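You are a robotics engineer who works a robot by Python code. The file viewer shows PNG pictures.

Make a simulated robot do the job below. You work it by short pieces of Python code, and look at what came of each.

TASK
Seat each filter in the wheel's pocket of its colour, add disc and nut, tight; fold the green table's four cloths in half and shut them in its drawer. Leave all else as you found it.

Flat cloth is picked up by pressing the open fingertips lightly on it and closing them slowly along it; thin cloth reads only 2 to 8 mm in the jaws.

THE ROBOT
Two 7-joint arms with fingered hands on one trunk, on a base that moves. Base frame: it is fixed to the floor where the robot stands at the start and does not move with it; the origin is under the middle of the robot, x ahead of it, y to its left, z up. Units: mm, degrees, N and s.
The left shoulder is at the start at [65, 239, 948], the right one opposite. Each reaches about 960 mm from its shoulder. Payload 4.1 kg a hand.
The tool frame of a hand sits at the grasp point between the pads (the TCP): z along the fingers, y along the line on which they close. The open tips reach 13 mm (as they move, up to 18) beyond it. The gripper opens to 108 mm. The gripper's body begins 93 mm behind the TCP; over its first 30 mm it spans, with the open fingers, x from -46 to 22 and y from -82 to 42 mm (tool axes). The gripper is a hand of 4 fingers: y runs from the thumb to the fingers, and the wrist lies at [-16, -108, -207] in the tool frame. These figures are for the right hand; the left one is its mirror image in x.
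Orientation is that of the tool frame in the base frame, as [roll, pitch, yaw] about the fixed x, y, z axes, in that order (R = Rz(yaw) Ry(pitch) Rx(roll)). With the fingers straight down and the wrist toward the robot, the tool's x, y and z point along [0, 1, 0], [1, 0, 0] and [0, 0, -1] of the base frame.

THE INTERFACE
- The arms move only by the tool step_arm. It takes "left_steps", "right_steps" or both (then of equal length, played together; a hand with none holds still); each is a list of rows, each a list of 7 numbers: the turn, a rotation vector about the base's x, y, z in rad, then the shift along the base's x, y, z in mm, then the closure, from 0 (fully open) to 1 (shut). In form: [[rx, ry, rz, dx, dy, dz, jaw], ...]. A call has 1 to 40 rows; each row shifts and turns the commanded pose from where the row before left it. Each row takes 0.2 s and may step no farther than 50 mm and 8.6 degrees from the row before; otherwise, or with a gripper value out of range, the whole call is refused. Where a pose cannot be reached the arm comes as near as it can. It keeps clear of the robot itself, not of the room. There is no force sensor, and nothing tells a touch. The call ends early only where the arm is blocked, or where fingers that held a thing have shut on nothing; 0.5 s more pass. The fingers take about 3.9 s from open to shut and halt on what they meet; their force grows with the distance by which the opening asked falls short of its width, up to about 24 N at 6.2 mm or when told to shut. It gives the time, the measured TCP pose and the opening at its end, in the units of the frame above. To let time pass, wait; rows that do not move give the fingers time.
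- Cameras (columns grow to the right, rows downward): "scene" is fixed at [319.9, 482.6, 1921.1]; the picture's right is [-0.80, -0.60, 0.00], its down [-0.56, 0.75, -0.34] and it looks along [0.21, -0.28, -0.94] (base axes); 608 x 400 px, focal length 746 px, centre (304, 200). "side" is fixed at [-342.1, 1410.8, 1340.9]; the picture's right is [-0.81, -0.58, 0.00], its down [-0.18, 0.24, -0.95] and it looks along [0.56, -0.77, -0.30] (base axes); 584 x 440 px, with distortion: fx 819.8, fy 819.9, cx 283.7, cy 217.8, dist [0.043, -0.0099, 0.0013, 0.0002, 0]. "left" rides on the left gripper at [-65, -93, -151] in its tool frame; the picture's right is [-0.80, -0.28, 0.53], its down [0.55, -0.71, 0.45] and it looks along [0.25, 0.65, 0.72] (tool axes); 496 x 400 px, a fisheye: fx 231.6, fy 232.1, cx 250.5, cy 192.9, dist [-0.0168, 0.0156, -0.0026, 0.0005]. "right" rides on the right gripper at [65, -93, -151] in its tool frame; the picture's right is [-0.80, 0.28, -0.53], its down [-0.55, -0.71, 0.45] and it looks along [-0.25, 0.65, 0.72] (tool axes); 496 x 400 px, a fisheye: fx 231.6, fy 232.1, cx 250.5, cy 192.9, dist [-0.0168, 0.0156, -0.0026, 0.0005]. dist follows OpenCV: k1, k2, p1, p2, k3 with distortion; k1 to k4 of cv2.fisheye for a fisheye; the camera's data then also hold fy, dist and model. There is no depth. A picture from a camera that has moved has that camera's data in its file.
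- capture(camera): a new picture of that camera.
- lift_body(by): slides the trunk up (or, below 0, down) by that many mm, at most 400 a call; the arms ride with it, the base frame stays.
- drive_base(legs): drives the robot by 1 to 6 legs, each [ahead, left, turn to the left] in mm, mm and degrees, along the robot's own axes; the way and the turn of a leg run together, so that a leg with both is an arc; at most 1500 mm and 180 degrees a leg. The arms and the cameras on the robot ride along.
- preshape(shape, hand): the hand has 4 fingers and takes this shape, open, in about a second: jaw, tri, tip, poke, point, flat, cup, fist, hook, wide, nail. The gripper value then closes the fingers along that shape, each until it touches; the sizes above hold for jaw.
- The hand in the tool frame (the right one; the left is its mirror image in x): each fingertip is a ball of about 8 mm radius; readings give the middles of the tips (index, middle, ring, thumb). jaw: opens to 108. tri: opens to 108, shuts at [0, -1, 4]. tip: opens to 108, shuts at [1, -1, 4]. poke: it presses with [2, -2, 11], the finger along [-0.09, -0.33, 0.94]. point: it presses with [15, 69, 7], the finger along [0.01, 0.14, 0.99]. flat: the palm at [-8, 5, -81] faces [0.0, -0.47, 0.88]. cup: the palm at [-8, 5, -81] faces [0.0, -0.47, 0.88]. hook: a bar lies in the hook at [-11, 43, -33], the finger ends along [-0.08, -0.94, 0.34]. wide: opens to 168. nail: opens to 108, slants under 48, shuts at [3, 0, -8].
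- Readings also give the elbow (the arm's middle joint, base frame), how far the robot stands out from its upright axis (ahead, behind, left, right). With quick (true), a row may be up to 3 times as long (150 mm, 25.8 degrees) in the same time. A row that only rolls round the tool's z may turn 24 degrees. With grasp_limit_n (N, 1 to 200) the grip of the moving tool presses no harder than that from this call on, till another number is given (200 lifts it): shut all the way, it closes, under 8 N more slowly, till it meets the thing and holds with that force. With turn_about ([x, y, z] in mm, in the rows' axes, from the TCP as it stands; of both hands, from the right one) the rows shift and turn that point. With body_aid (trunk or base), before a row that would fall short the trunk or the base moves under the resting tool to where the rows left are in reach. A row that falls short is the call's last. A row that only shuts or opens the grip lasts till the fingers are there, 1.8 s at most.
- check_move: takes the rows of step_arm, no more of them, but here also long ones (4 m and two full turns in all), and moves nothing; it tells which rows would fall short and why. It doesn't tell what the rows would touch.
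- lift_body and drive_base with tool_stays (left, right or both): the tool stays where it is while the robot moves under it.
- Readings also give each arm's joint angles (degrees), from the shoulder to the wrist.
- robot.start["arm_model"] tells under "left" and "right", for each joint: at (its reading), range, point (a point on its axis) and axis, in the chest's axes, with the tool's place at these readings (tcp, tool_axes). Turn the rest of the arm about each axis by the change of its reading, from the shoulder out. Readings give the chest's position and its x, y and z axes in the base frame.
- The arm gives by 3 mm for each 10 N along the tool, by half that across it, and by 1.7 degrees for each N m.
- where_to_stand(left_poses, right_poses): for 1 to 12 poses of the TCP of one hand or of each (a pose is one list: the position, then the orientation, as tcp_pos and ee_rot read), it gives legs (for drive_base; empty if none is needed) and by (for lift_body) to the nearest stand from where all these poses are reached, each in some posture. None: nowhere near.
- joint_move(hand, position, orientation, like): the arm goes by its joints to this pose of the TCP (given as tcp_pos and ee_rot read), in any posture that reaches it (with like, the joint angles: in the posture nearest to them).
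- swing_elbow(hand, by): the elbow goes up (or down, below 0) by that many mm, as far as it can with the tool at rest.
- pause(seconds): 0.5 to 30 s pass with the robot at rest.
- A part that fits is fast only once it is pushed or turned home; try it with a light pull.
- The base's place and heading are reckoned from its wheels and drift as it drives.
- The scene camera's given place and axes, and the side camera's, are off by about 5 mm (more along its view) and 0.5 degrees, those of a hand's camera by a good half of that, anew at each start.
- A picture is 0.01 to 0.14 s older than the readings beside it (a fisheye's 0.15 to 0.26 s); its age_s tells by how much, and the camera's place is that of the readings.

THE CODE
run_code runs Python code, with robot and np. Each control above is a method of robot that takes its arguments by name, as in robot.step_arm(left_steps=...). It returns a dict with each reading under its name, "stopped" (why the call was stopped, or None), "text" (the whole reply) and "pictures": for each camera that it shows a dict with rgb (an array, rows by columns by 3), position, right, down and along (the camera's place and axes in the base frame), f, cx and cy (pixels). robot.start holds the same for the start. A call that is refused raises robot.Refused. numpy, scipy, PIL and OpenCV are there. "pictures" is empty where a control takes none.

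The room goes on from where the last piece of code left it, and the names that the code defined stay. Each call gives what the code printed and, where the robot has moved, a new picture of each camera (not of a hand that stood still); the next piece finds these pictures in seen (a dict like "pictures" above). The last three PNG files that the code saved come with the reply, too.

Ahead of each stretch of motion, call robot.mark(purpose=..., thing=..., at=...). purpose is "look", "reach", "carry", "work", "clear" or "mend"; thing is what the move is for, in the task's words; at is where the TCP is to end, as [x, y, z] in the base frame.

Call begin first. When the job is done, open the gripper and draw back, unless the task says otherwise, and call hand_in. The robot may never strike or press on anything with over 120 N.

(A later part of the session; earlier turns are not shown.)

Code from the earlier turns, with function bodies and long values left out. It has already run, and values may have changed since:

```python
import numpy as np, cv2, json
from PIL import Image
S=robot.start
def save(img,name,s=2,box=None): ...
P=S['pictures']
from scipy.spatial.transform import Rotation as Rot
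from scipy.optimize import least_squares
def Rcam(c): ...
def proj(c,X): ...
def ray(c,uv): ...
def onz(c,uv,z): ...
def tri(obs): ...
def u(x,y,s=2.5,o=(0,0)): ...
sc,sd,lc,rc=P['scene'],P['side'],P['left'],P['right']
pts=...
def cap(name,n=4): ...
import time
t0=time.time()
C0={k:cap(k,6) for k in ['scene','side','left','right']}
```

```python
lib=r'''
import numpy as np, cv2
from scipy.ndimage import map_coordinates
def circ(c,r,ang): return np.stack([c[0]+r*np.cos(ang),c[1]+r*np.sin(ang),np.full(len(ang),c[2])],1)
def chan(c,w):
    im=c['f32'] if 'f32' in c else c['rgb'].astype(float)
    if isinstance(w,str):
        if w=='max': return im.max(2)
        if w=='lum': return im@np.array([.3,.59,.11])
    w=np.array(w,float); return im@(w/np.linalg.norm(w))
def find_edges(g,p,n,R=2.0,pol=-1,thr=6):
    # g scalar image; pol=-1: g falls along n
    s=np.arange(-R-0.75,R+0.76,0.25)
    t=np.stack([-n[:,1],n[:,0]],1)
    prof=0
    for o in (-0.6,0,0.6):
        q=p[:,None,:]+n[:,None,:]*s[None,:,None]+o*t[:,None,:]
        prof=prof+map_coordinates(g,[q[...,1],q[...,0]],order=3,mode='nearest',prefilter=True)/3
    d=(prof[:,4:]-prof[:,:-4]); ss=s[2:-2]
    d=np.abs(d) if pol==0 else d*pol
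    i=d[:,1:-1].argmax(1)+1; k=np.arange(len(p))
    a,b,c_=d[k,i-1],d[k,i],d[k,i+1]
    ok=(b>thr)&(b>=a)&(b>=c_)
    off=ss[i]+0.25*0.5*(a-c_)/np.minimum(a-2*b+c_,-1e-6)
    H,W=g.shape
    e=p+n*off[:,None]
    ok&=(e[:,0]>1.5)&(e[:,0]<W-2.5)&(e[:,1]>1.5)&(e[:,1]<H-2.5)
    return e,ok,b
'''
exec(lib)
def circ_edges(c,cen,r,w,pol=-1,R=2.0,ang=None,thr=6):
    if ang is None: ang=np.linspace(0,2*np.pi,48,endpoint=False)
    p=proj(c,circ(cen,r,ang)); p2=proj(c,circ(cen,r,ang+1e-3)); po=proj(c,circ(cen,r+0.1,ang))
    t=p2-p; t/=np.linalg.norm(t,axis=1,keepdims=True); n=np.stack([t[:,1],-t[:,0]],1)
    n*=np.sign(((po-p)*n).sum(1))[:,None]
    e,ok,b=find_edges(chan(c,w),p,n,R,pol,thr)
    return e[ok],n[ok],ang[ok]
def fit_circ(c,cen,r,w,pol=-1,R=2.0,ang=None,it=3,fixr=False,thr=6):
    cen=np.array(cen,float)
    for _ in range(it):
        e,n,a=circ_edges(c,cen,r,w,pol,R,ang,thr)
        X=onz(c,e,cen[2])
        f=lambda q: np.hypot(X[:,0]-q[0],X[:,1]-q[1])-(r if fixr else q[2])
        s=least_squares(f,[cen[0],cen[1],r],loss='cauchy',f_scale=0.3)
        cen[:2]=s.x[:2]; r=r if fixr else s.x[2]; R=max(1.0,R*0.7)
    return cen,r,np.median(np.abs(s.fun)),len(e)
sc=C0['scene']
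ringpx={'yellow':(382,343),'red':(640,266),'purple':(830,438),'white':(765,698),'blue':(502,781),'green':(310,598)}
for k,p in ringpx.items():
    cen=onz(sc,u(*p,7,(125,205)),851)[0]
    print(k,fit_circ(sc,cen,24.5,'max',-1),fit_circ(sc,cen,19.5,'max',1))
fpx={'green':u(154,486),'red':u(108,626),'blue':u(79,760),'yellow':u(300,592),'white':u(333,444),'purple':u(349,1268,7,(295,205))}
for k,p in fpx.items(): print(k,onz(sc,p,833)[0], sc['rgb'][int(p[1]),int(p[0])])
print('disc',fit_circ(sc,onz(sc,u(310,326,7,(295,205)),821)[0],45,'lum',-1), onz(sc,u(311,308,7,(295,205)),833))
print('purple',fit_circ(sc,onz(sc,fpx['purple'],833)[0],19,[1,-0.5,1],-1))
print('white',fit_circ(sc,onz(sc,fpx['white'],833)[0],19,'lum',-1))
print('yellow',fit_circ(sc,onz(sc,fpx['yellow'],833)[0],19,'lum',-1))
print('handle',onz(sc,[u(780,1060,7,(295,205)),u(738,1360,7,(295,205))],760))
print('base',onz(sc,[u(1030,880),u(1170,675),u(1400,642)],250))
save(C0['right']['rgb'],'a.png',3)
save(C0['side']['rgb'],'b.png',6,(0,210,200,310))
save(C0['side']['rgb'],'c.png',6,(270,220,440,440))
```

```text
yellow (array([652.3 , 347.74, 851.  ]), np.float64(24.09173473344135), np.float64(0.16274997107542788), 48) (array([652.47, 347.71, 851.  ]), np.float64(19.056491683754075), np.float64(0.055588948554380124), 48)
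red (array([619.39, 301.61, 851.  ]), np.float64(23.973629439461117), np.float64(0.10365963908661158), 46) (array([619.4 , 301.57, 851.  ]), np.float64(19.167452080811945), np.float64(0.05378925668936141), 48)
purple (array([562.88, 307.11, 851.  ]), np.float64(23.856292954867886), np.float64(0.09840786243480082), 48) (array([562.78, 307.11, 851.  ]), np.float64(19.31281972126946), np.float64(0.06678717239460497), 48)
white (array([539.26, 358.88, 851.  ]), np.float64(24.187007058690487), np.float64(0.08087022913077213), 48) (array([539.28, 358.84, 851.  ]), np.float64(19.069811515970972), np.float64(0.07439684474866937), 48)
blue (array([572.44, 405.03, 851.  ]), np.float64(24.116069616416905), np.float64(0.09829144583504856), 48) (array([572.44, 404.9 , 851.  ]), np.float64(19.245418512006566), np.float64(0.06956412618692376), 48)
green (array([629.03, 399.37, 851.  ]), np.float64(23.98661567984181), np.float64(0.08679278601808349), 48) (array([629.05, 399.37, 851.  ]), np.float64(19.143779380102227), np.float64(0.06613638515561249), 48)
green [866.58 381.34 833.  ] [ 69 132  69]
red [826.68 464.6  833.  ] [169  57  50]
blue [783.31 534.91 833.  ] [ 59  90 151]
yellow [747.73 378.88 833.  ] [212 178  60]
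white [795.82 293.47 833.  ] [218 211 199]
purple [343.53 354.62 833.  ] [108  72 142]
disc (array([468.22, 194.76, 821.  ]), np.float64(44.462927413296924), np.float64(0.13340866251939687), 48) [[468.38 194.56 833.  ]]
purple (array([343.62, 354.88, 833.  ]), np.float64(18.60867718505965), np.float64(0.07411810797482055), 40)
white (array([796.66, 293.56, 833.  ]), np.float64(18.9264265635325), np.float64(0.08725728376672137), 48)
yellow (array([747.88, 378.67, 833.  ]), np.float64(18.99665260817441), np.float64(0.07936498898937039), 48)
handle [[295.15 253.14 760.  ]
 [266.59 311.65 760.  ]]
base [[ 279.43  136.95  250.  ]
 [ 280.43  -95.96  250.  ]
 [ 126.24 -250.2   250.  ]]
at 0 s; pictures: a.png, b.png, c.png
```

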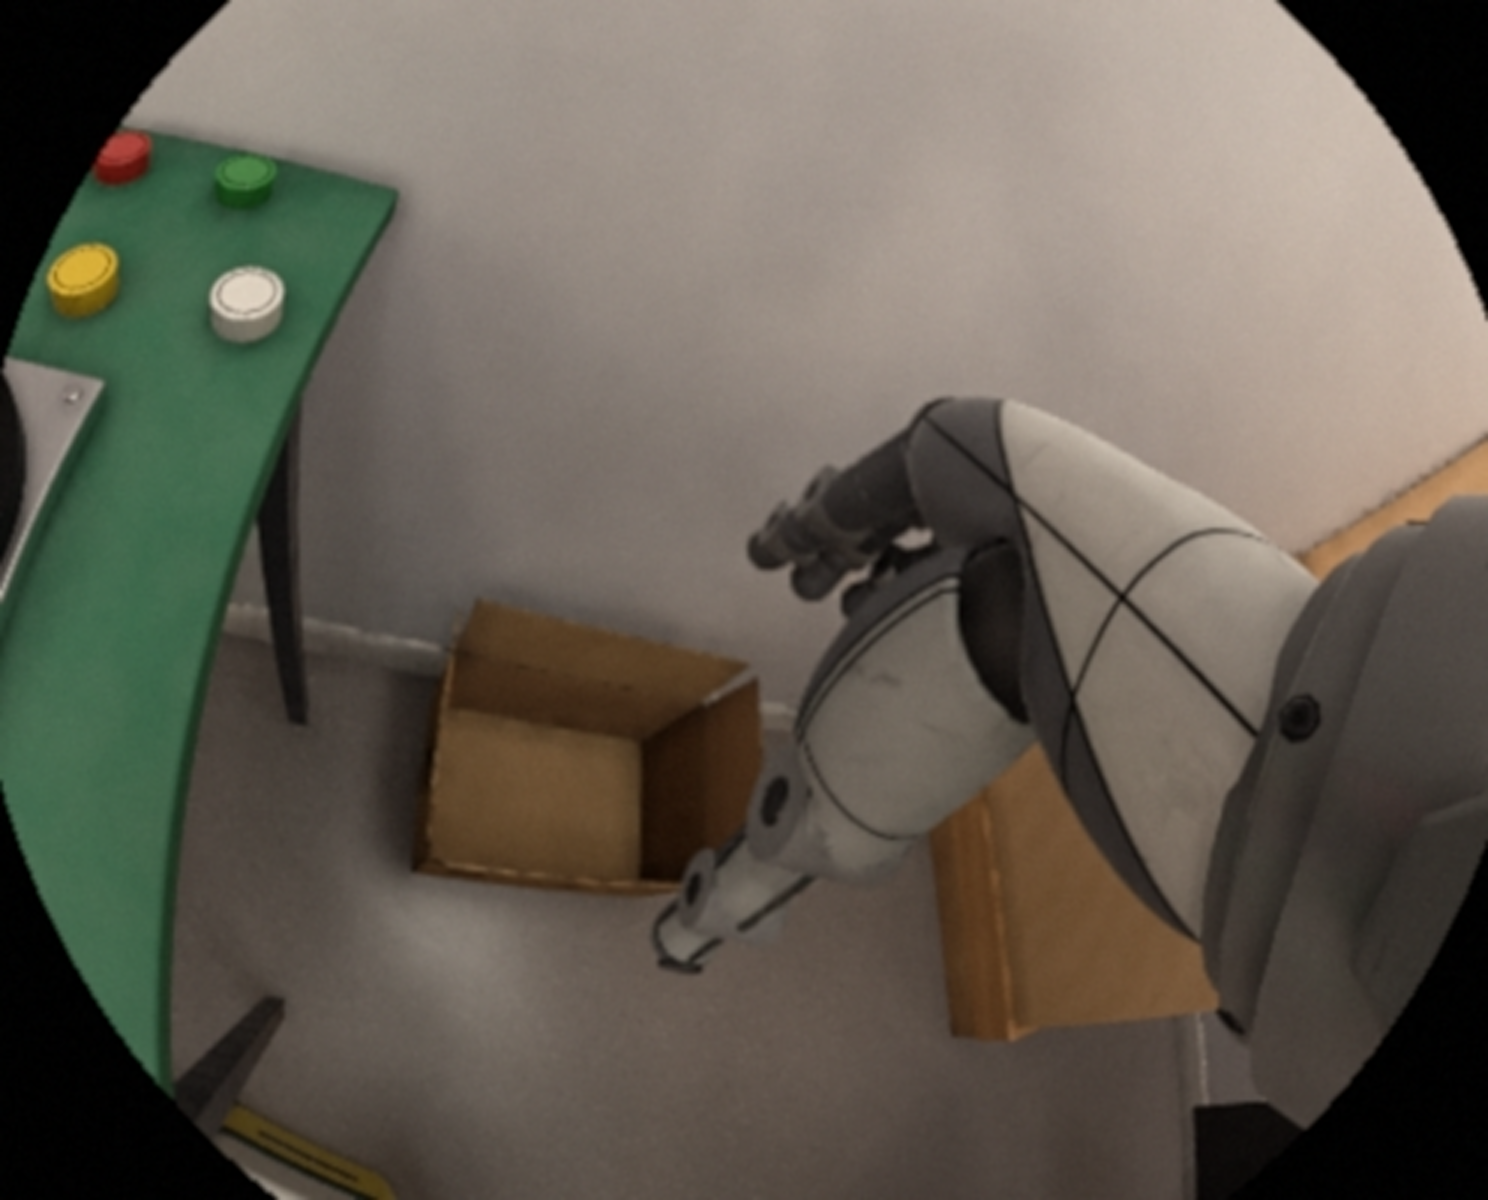

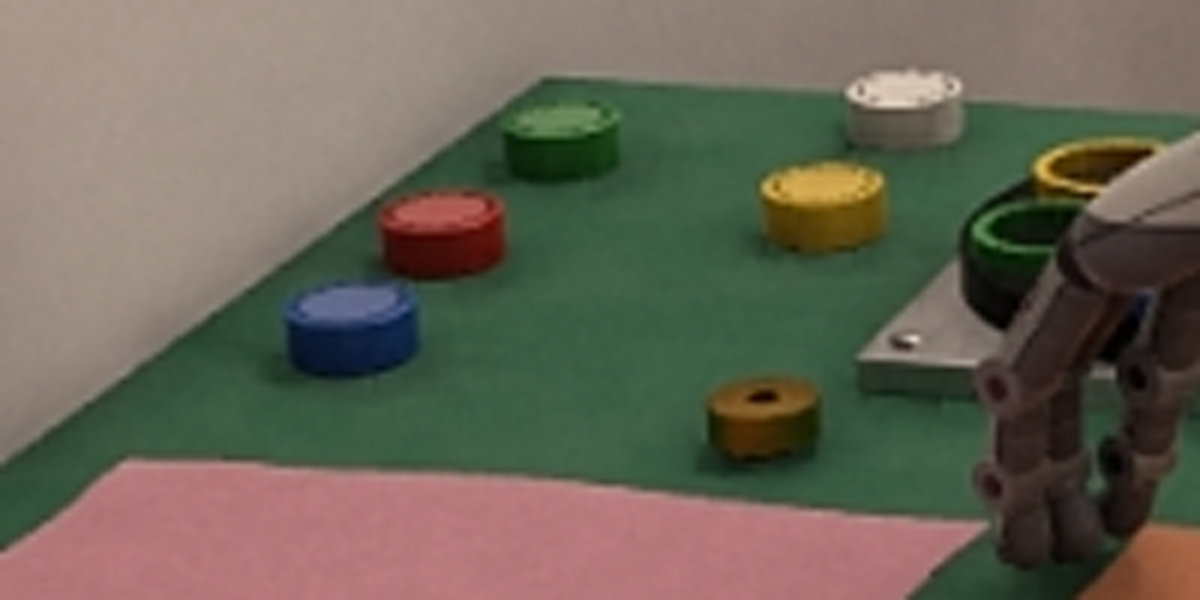

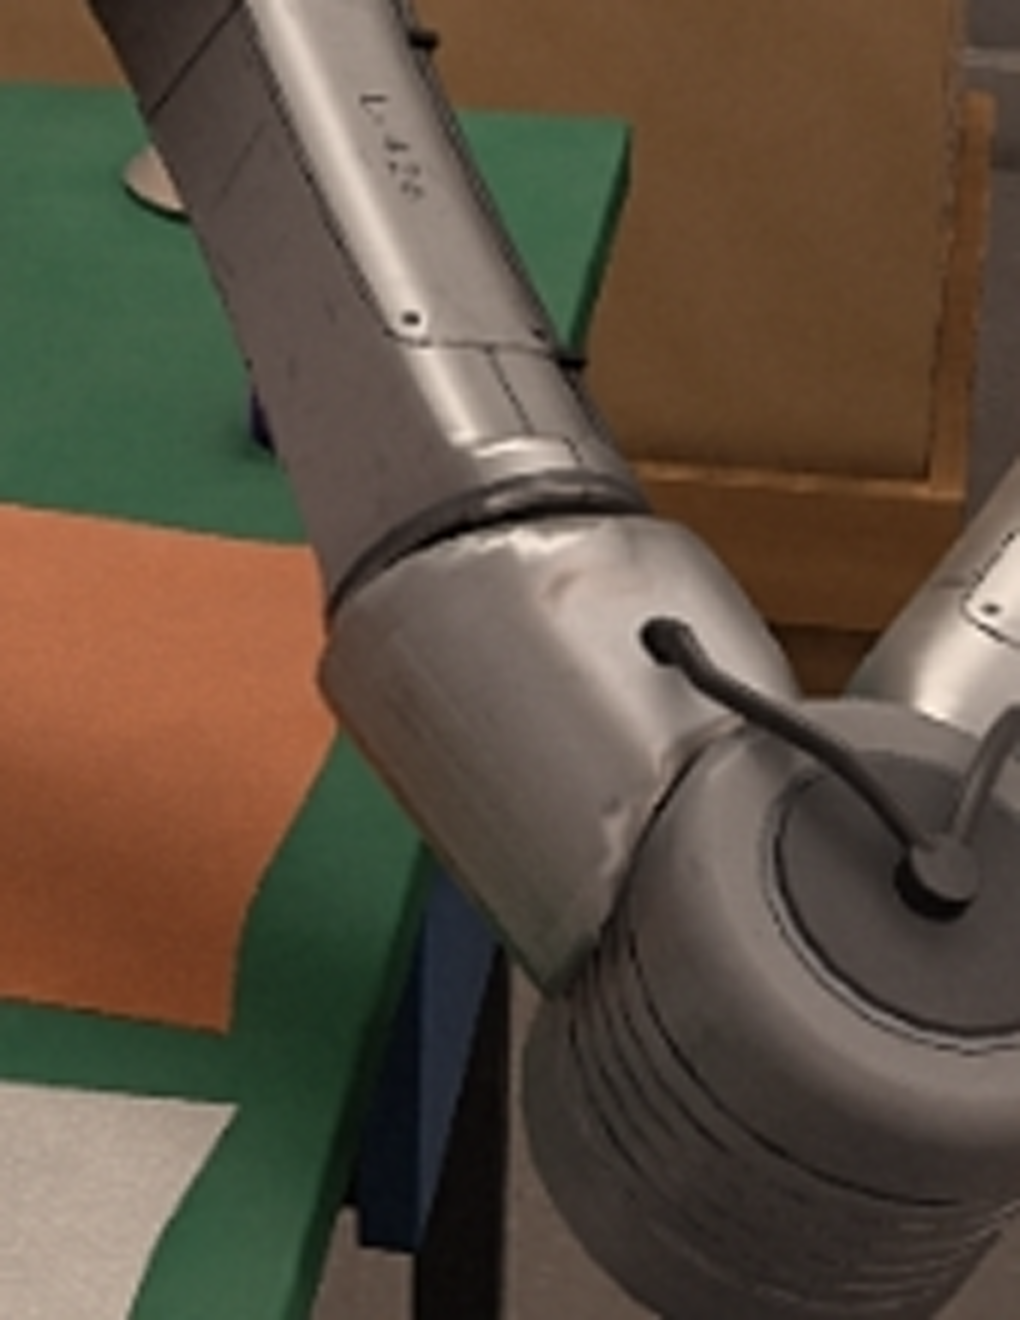

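```python
COL=['yellow','red','purple','white','blue','green']
M={'zt':818.,'rf':18.5,'hf':15.,'wx':595.9,'wy':353.3,'wr':56.8,'wa':np.arctan2(-5.6,56.5),'ro':24.,'ri':19.3,'zr':851.,'hr':8.,
   'nx':634.,'ny':515.,'nr':16.5,'nh':14.,'dx':468.2,'dy':194.7,'dr':44.4,'dh':3.}
for k,p in {'green':(866.6,381.3),'red':(826.7,464.6),'blue':(783.3,534.9),'yellow':(747.9,378.7),'white':(796.6,293.5),'purple':(343.6,354.9)}.items():
    M[k+'x'],M[k+'y']=p
for cn in ['scene','side','left','right']:
    for i in range(6): M[f'{cn}{i}']=0.
PRI={}
for cn in ['scene','side','left','right']:
    s=1 if cn in('scene','side') else 0.6
    for i in range(3): PRI[f'{cn}{i}']=(0,np.radians(0.35)*s)
    for i in range(3,6): PRI[f'{cn}{i}']=(0,(3.5 if i<5 else 7)*s)
def corr(c,name,m=None,key=None):
    m=M if m is None else m
    R=Rcam(c); w=np.array([m[f'{name}{i}'] for i in range(3)]); t=np.array([m[f'{name}{i}'] for i in range(3,6)])
    R2=Rot.from_rotvec(w).as_matrix().T@R; pos=c['position']+R.T@t
    if key is not None and f'{key}_0' in m:
        w=np.array([m[f'{key}_{i}'] for i in range(3)]); t=np.array([m[f'{key}_{i}'] for i in range(3,6)])
        R2=R2@Rot.from_rotvec(w).as_matrix().T; pos=pos+t
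    d=dict(c); d['position']=pos; d['right'],d['down'],d['along']=R2; return d
def pocket(m,k):
    a=m['wa']-COL.index(k)*np.pi/3
    return np.array([m['wx']+m['wr']*np.cos(a),m['wy']+m['wr']*np.sin(a),m['zr']])
def curve(m,name):
    t,k=name.split(':')
    if t=='ro': return pocket(m,k),m['ro']
    if t=='ri': return pocket(m,k),m['ri']
    if t=='rb': return pocket(m,k)-[0,0,m['hr']],m['ro']
    if t=='rib': return pocket(m,k)-[0,0,m['hr']],m['ri']
    if t=='ft': return np.array([m[k+'x'],m[k+'y'],m['zt']+m['hf']]),m['rf']
    if t=='fb': return np.array([m[k+'x'],m[k+'y'],m['zt']]),m['rf']
    if t=='nt': return np.array([m['nx'],m['ny'],m['zt']+m['nh']]),m['nr']
    if t=='dt': return np.array([m['dx'],m['dy'],m['zt']+m['dh']]),m['dr']
def arc(c,cen,side,half=80,n=20):
    a=np.arctan2(*(c['position']-cen)[[1,0]])
    if side=='far': a+=np.pi
    if side=='all': return np.linspace(0,2*np.pi,2*n,endpoint=False)
    return a+np.radians(np.linspace(-half,half,n))
FCH={'yellow':[1,.5,0],'red':[1,-.8,-.3],'blue':[-.2,-.5,1],'white':[.5,.4,.5],'purple':[1,-.7,1],'green':[-.3,1,-1]}
IMS={}   # key -> (cam dict, cam name, [(curve, side, channel, pol)])
def add_im(key,c,name,curves):
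    IMS[key]=(c,name,curves)
    if name in('left','right'):
        for i in range(6):
            M.setdefault(f'{key}_{i}',0.); PRI[f'{key}_{i}']=(0,np.radians(0.08) if i<3 else 0.4)
def fcur(ks,bottom=True):
    L=[]
    for k in ks:
        L.append((f'ft:{k}','far',FCH[k],-1))
        L.append((f'ft:{k}','near','lum',-1))
        if bottom and k!='green': L.append((f'fb:{k}','near',FCH[k],-1))
    return L
def rcur(ks,obl=True):
    L=[]
    for k in ks:
        if obl: L+=[(f'ro:{k}','far','max',-1),(f'ri:{k}','near','max',1),(f'rb:{k}','near','max',-1)]
        else: L+=[(f'ro:{k}','far','max',-1),(f'ri:{k}','near','max',1),(f'ro:{k}','near','max',-1),(f'ri:{k}','far','max',1)]
    return L
OBS={}
def extract(key,R=2.0):
    c,name,curves=IMS[key]; cc=corr(c,name,key=key); L=[]
    for cu,side,w,pol in curves:
        cen,r=curve(M,cu)
        e,n,a=circ_edges(cc,cen,r,w,pol,R,arc(cc,cen,side))
        if len(e): L.append((cu,e,n,a))
    OBS[key]=L
PTS=[]  # (key, func(m)->X, uv, sigma)
def resid(m,keys,split=False):
    out=[];info={}
    for key in keys:
        c,name,_=IMS[key]; cc=corr(c,name,m,key)
        if OBS.get(key):
            X=np.concatenate([circ(*curve(m,cu),a) for cu,e,n,a in OBS[key]])
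            e=np.concatenate([o[1] for o in OBS[key]]); n=np.concatenate([o[2] for o in OBS[key]])
            r=((proj(cc,X)-e)*n).sum(1); info[key]=r
            r=np.sign(r)*np.sqrt(np.log1p((r/0.25)**2))*0.5; out.append(r)
        for k2,fn,uv,sg in PTS:
            if k2==key: out.append((proj(cc,fn(m))[0]-uv)/sg)
    return info if split else np.concatenate(out)
def bundle(keys=None,fixed=(),free=None):
    keys=list(IMS) if keys is None else keys
    names=[k for k in M if k not in fixed] if free is None else free
    x0=np.array([M[k] for k in names]); scale=np.array([PRI[k][1] if k in PRI else (0.02 if k=='wa' else 3.) for k in names])
    def f(x):
        m=dict(M); m.update(zip(names,x0+x*scale))
        pr=[(m[k]-PRI[k][0])/PRI[k][1] if k in PRI else x[i]*0.05 for i,k in enumerate(names)]
        return np.concatenate([resid(m,keys),pr])
    s=least_squares(f,np.zeros(len(names)),diff_step=None,max_nfev=25)
    M.update(zip(names,x0+s.x*scale))
    cov=np.linalg.inv(s.jac.T@s.jac); return dict(zip(names,np.sqrt(np.diag(cov))*scale))
def overlay(key,fn,s=5,box=None):
    c,name,curves=IMS[key]; cc=corr(c,name,key=key); img=c['rgb']
    box=box or (0,0,img.shape[1],img.shape[0])
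    im=cv2.resize(img[box[1]:box[3],box[0]:box[2]],None,fx=s,fy=s,interpolation=cv2.INTER_CUBIC)
    T=lambda p:tuple(int(round(v)) for v in ((p-np.array(box[:2])+0.5)*s-0.5))
    for cu,side,w,pol in curves:
        cen,r=curve(M,cu)
        for p in proj(cc,circ(cen,r,arc(cc,cen,side))): cv2.circle(im,T(p),1,(0,255,255),-1)
    for cu,e,n,a in OBS.get(key,[]):
        for p in e: cv2.circle(im,T(p),1,(255,0,255),-1)
    Image.fromarray(im).save(fn)
add_im('sc0',C0['scene'],'scene',rcur(COL,False)+fcur(COL,False)+[('nt:','all',[1,0,-.5],-1),('dt:','all','lum',-1)])
add_im('sd0',C0['side'],'side',fcur(['blue','red','green','yellow','white'])+[('nt:','far',[1,-.3,-.3],-1)])
add_im('l0',C0['left'],'left',rcur(['red','purple','white','blue','green'])+fcur(['blue','red','green','yellow','white'])+[('nt:','far',[1,-.3,-.3],-1)])
add_im('r0',C0['right'],'right',fcur(['red','green','yellow','white']))
km={'scene':'sc0','side':'sd0','left':'l0','right':'r0'}
def cname(c):
    for k in P:
        if P[k] is c: return k
for k,o in pts.items():
    if k in COL: fn=lambda m,k=k:curve(m,'ft:'+k)[0]; sg=1.
    elif k=='nut': fn=lambda m:curve(m,'nt:')[0]; sg=0.7
    elif k[0]=='p' and k[1:] in COL: fn=lambda m,k=k:pocket(m,k[1:]); sg=1.
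    elif k=='stud': M['zs']=888.; fn=lambda m:np.array([m['wx'],m['wy'],m['zs']]); sg=1.
    else:
        X=tri(o)[0]; M[k+'X'],M[k+'Y']=X[:2]; sg=0.7
        if k.startswith('tbl'): fn=lambda m,k=k:np.array([m[k+'X'],m[k+'Y'],m['zt']])
        elif k.startswith('plate'): M['zp']=827.; fn=lambda m,k=k:np.array([m[k+'X'],m[k+'Y'],m['zp']])
        else: fn=lambda m,k=k:np.array([m[k+'X'],m[k+'Y'],m['zt']+1.5])
    for c,uv in o: PTS.append((km[cname(c)],fn,np.array(uv),sg))
t0=time.time()
sg=bundle()
for R in (2.0,1.2):
    for k in IMS: extract(k,R)
    sg=bundle()
print(time.time()-t0)
def show(sg):
    print({k:(round(float(M[k]),2),round(float(sg[k]),2)) for k in sg if '_' not in k and not k[-1].isdigit() and k[-1] not in 'XY'})
    for cn in ['scene','side','left','right']: print(cn,np.degrees([M[f'{cn}{i}'] for i in range(3)]),np.array([M[f'{cn}{i}'] for i in range(3,6)]))
    for k,r in resid(M,list(IMS),True).items(): print(k,len(r),round(np.median(np.abs(r)),3), np.array([M.get(f'{k}_{i}',0) for i in range(3,6)]))
show(sg)
overlay('l0','a.png',6,(190,5,425,140)); overlay('sd0','b.png',6,(30,210,200,300)); overlay('sc0','c.png',4,(10,160,380,400))
```

```text
49.894981145858765
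{'zt': (820.39, 2.39), 'rf': (19.0, 0.1), 'hf': (14.59, 0.16), 'wx': (588.36, 2.17), 'wy': (350.61, 1.5), 'wr': (56.94, 0.23), 'wa': (-0.1, 0.0), 'ro': (24.07, 0.11), 'ri': (19.22, 0.09), 'zr': (852.04, 2.31), 'hr': (6.67, 0.16), 'nx': (625.08, 2.25), 'ny': (513.0, 1.67), 'nr': (15.86, 0.14), 'nh': (13.08, 0.3), 'dx': (459.51, 7.69), 'dy': (192.16, 15.29), 'dr': (44.49, 2.33), 'dh': (2.55, 57.52), 'greenx': (858.87, 2.94), 'greeny': (377.33, 1.74), 'redx': (819.58, 2.8), 'redy': (461.47, 1.76), 'bluex': (777.15, 2.66), 'bluey': (531.66, 1.81), 'yellowx': (740.22, 2.56), 'yellowy': (375.47, 1.62), 'whitex': (788.54, 2.72), 'whitey': (290.28, 1.66), 'purplex': (343.27, 2.06), 'purpley': (353.94, 1.57), 'zp': (829.7, 2.45), 'zs': (886.6, 2.56)}
scene [-0.06  0.36  0.16] [ 1.3   0.83 -5.24]
side [-0.05  0.11  0.18] [ 1.88 -3.77  2.95]
left [-0.14  0.06  0.09] [-0.61  0.44  5.07]
right [ 0.05 -0.05  0.02] [-0.23  0.36  2.72]
sc0 760 0.086 [0 0 0]
sd0 278 0.215 [0 0 0]
l0 568 0.128 [ 0.02  0.04 -0.03]
r0 204 0.179 [ 0.   -0.01 -0.03]
at 0 s; pictures: a.png, b.png, c.png
```

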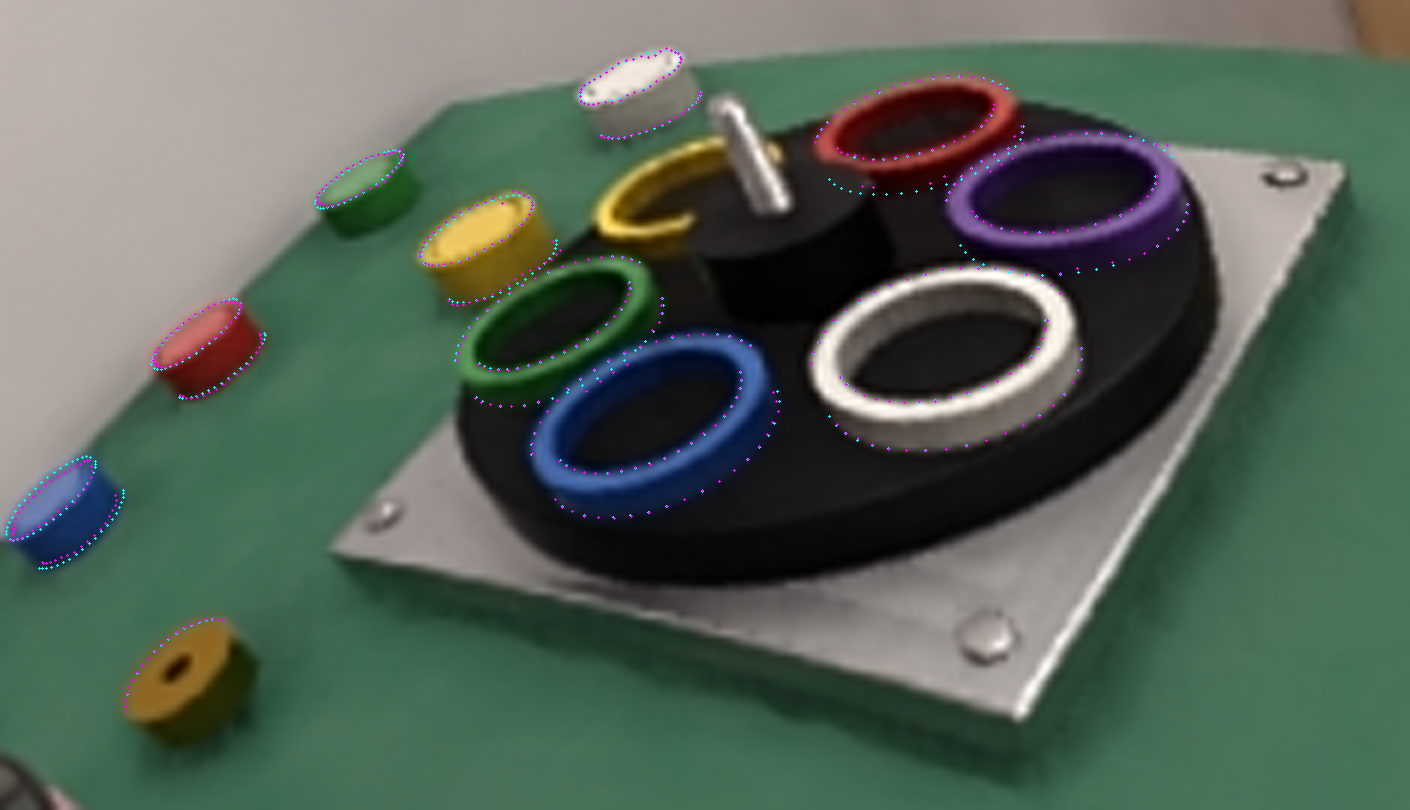

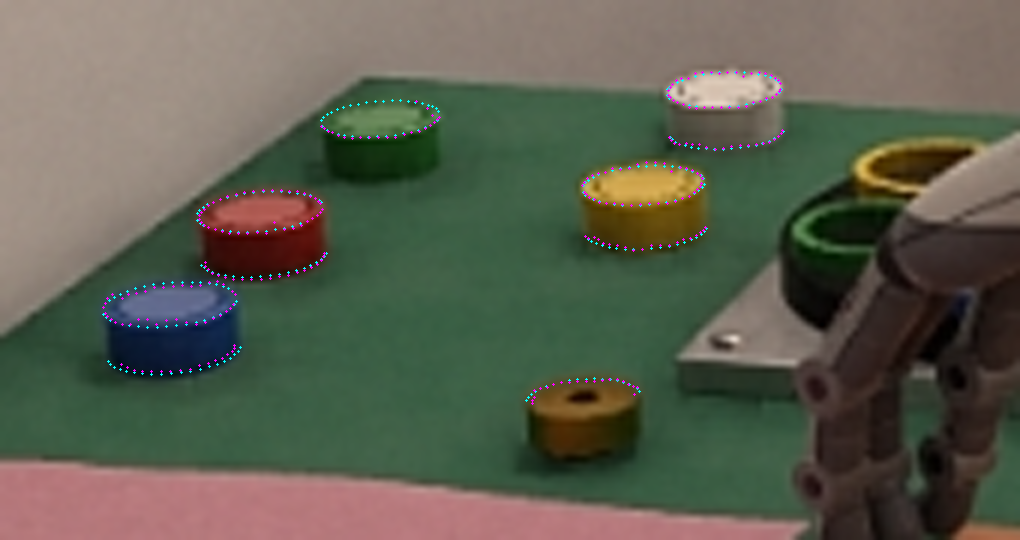

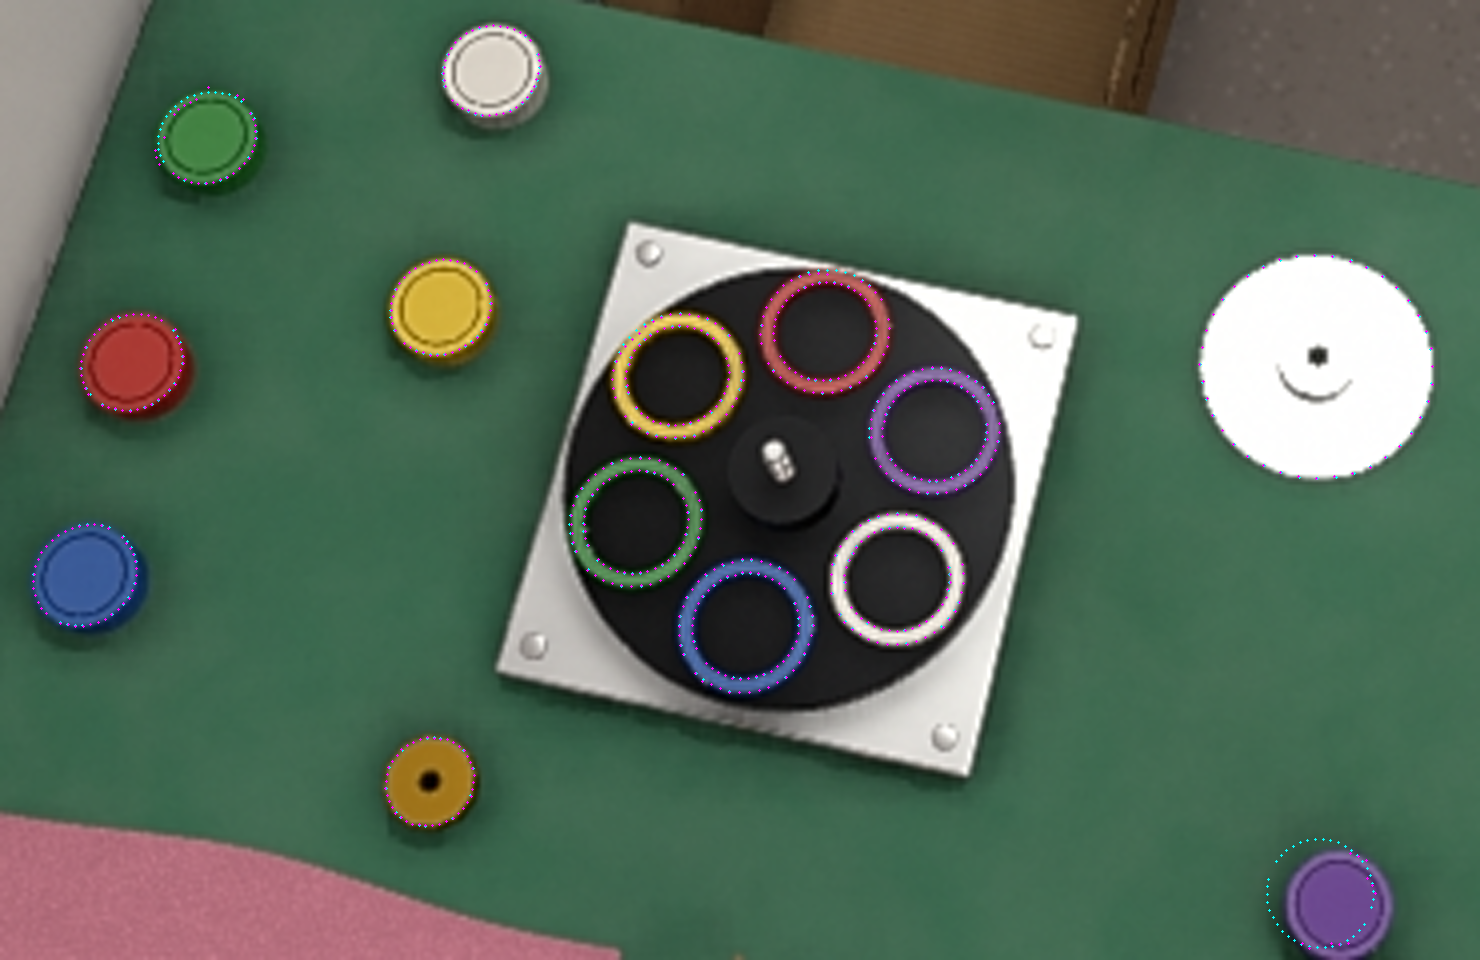

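```python
M['purplex'],M['purpley']=onz(corr(C0['scene'],'scene'),fpx['purple'],M['zt']+M['hf'])[0][:2]
extract('sc0',1.5); print(M['purplex'],M['purpley'])
AM=S['arm_model']
def rodr(a,th):
    K=np.array([[0,-a[2],a[1]],[a[2],0,-a[0]],[-a[1],a[0],0]]); return np.eye(3)+np.sin(th)*K+(1-np.cos(th))*K@K
AX={h:np.array(AM[h]['axis'])/np.linalg.norm(AM[h]['axis'],axis=1,keepdims=True) for h in AM}
def fk(h,q):
    a=AM[h]; R=np.eye(3); t=np.zeros(3); pts_=[];axs=[]
    for i in range(7):
        p=np.array(a['point'][i]); pts_.append(R@p+t); axs.append(R@AX[h][i])
        Ri=rodr(AX[h][i],np.radians(q[i]-a['at'][i])); t=R@(p-Ri@p)+t; R=R@Ri
    return R@np.array(a['tcp'])+t, R@np.array(a['tool_axes']).T, np.array(pts_), np.array(axs)
def Rdown(phi): return Rot.from_euler('xyz',[180,0,90+phi],degrees=True).as_matrix()
def ik(h,p,R,q0,chest,head=0.,it=60,elz=None):
    Rb=Rot.from_euler('z',head,degrees=True).as_matrix(); p=Rb.T@(np.array(p)-chest); R=Rb.T@R
    q=np.array(q0,float); rg=np.array(AM[h]['range']); mid=rg.mean(1); hw=(rg[:,1]-rg[:,0])/2
    for k in range(it):
        x,Rx,pp,ax=fk(h,q); e=np.r_[(p-x)/200,Rot.from_matrix(R@Rx.T).as_rotvec()]
        J=np.r_[np.cross(ax,x-pp).T/200,ax.T]; Ji=J.T@np.linalg.inv(J@J.T+1e-3*np.eye(6))
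        z=-((q-mid)/hw)**5*0.25*(k<it-8)
        dq=Ji@e+(np.eye(7)-np.linalg.pinv(J)@J)@z; dq*=min(1,0.3/np.abs(dq).max())
        q=np.clip(q+np.degrees(dq),rg[:,0],rg[:,1])
    x,Rx,pp,ax=fk(h,q); err=np.linalg.norm(p-x)+200*np.linalg.norm(Rot.from_matrix(R@Rx.T).as_rotvec())
    return q,err,Rb@pp[3]+chest,np.minimum(q-rg[:,0],rg[:,1]-q).min()
ch0=np.array(S['chest position'])
for up in (0,150,280):
  print('up',up)
  for h,nm,p in [('left','wheel',(588,351,880)),('left','pwhite',(532,356,868)),('left','green',(859,377,842)),('left','blue',(777,532,842)),('right','purple',(336,352,842)),('right','ppurple',(556,304,868)),('right','disc',(460,192,842)),('right','wheel',(588,351,880))]:
    s=''
    for phi in (-90,-60,-30,0,30,60,90,120):
        q,e,el,mg=ik(h,p,Rdown(phi),AM[h]['at'],ch0+[0,0,up])
        s+=f'{phi}:'+(f'm{mg:.0f}/e{el[2]:.0f} ' if e<3 else 'X ')
    print(h,nm,s)
```

```text
335.3237835004148 353.1152263574583
up 0
left wheel -90:m26/e994 -60:m36/e979 -30:m24/e997 0:m16/e1024 30:m14/e1072 60:m18/e1130 90:m15/e1177 120:m6/e1207 
left pwhite -90:m28/e982 -60:m26/e973 -30:m14/e1001 0:m7/e1021 30:m4/e1061 60:m7/e1123 90:m14/e1174 120:m0/e1218 
left green -90:X -60:X -30:m37/e979 0:m46/e963 30:m38/e978 60:m26/e990 90:X 120:X 
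left blue -90:X -60:X -30:m38/e971 0:m46/e960 30:m41/e976 60:m30/e1006 90:m18/e1016 120:X 
right purple -90:X -60:X -30:m6/e1144 0:m14/e1165 30:m21/e1161 60:m26/e1135 90:m3/e1045 120:X 
right ppurple -90:X -60:X -30:m11/e1097 0:m23/e1127 30:m31/e1114 60:m7/e1057 90:X 120:X 
right disc -90:m9/e1142 -60:m19/e1174 -30:m29/e1190 0:m39/e1185 30:m44/e1155 60:m31/e1105 90:X 120:X 
right wheel -90:X -60:X -30:X 0:m11/e1083 30:m21/e1088 60:X 90:X 120:X 
up 150
left wheel -90:m35/e1059 -60:m32/e1042 -30:m21/e1046 0:m15/e1066 30:m13/e1112 60:m17/e1171 90:m13/e1222 120:X 
left pwhite -90:m35/e1053 -60:m23/e1040 -30:m13/e1044 0:m7/e1064 30:m4/e1103 60:m7/e1162 90:m6/e1214 120:X 
left green -90:X -60:X -30:m38/e1041 0:m55/e1017 30:m44/e1021 60:m32/e1034 90:X 120:X 
left blue -90:X -60:X -30:m46/e1032 0:m55/e1014 30:m47/e1017 60:m33/e1035 90:m20/e1039 120:X 
right purple -90:X -60:X -30:X 0:m3/e1219 30:m11/e1224 60:m18/e1214 90:m7/e1147 120:X 
right ppurple -90:X -60:X -30:m5/e1161 0:m17/e1192 30:m25/e1191 60:m12/e1144 90:X 120:X 
right disc -90:m12/e1185 -60:m16/e1217 -30:m21/e1239 0:m29/e1244 30:m37/e1222 60:m44/e1216 90:X 120:X 
right wheel -90:X -60:X -30:X 0:m6/e1156 30:m16/e1163 60:X 90:X 120:X 
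up 280
left wheel -90:m40/e1115 -60:m37/e1092 -30:m28/e1076 0:m23/e1074 30:m22/e1099 60:m17/e1155 90:m12/e1214 120:X 
left pwhite -90:m39/e1110 -60:m28/e1088 -30:m20/e1067 0:m16/e1064 30:m15/e1077 60:m13/e1134 90:m7/e1197 120:X 
left green -90:X -60:X -30:X 0:m43/e1085 30:m41/e1080 60:m19/e1136 90:X 120:X 
left blue -90:X -60:X -30:m19/e1138 0:m55/e1073 30:m56/e1061 60:m42/e1065 90:m23/e1113 120:X 
right purple -90:X -60:X -30:X 0:X 30:m2/e1234 60:m10/e1229 90:m7/e1207 120:X 
right ppurple -90:X -60:X -30:X 0:m9/e1224 30:m18/e1233 60:m11/e1199 90:X 120:X 
right disc -90:m5/e1193 -60:m9/e1225 -30:m14/e1250 0:m20/e1265 30:m30/e1250 60:m36/e1240 90:X 120:X 
right wheel -90:X -60:X -30:X 0:X 30:m9/e1205 60:X 90:X 120:X
at 0 s; pictures: none, as the robot has not moved
```

```python
LAST=S
def pose(h,r=None):
    r=r or LAST
    return np.array(r[h+'_tcp_pos'],float),Rot.from_euler('xyz',r[h+'_ee_rot'],degrees=True).as_matrix()
def tips(h,r=None):
    r=r or LAST; p,R=pose(h,r); return p+np.array(r[h+'_fingertips'])@R.T
def ball(c,X,rad=8,n=24):
    d=X-c['position']; d/=np.linalg.norm(d); a=np.cross(d,[0,0,1.]); a/=np.linalg.norm(a); b=np.cross(d,a)
    t=np.linspace(0,2*np.pi,n,endpoint=False); return X+rad*(np.outer(np.cos(t),a)+np.outer(np.sin(t),b))
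def draw(c,Xs,box=None,s=5,fn=None,cols=None,gam=1.0):
    img=c['rgb']; box=box or (0,0,img.shape[1],img.shape[0])
    box=[int(max(0,box[0])),int(max(0,box[1])),int(min(img.shape[1],box[2])),int(min(img.shape[0],box[3]))]
    im=cv2.resize(img[box[1]:box[3],box[0]:box[2]],None,fx=s,fy=s,interpolation=cv2.INTER_CUBIC)
    if gam!=1: im=(255*(im/255.)**gam).astype(np.uint8)
    for i,X in enumerate(Xs):
        for p in proj(c,X):
            q=(p-np.array(box[:2])+0.5)*s-0.5
            if np.all(np.abs(q)<1e4): cv2.circle(im,(int(round(q[0])),int(round(q[1]))),1,cols[i] if cols else (0,255,255),-1)
    if fn: Image.fromarray(im).save(fn)
    return im
def hcat(ims,fn):
    H=max(i.shape[0] for i in ims); Image.fromarray(np.concatenate([np.pad(i,((0,H-i.shape[0]),(0,4),(0,0))) for i in ims],1)).save(fn)
cl=corr(C0['left'],'left'); cr=corr(C0['right'],'right'); cs=corr(C0['side'],'side'); cc=corr(C0['scene'],'scene')
hcat([draw(cl,[ball(cl,X) for X in tips('left')],(195,140,305,340),5,gam=.7),draw(cr,[ball(cr,X) for X in tips('right')],(205,140,315,340),5,gam=.7)],'a.png')
hcat([draw(cs,[ball(cs,X) for X in tips('left')],(155,260,260,330),8,gam=.7),draw(cs,[ball(cs,X) for X in tips('right')],(230,115,310,175),8,gam=.7)],'b.png')
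draw(cc,[ball(cc,X) for X in tips('right')],(235,0,340,90),8,'c.png',gam=.7)
r=robot.check_move(left_steps=[[0,0,0,0,0,60,0],[0,0,-0.5,360,-230,20,0.4]]); print(r['text'])
```

```text
every row is in reach
left fingertips at the last pose, as now bent (base frame): [[835.0, 254.0, 914.0], [845.0, 270.0, 914.0], [854.0, 286.0, 918.0], [736.0, 327.0, 916.0]]
at 0 s; pictures: scene, side, a.png, b.png, c.png
```

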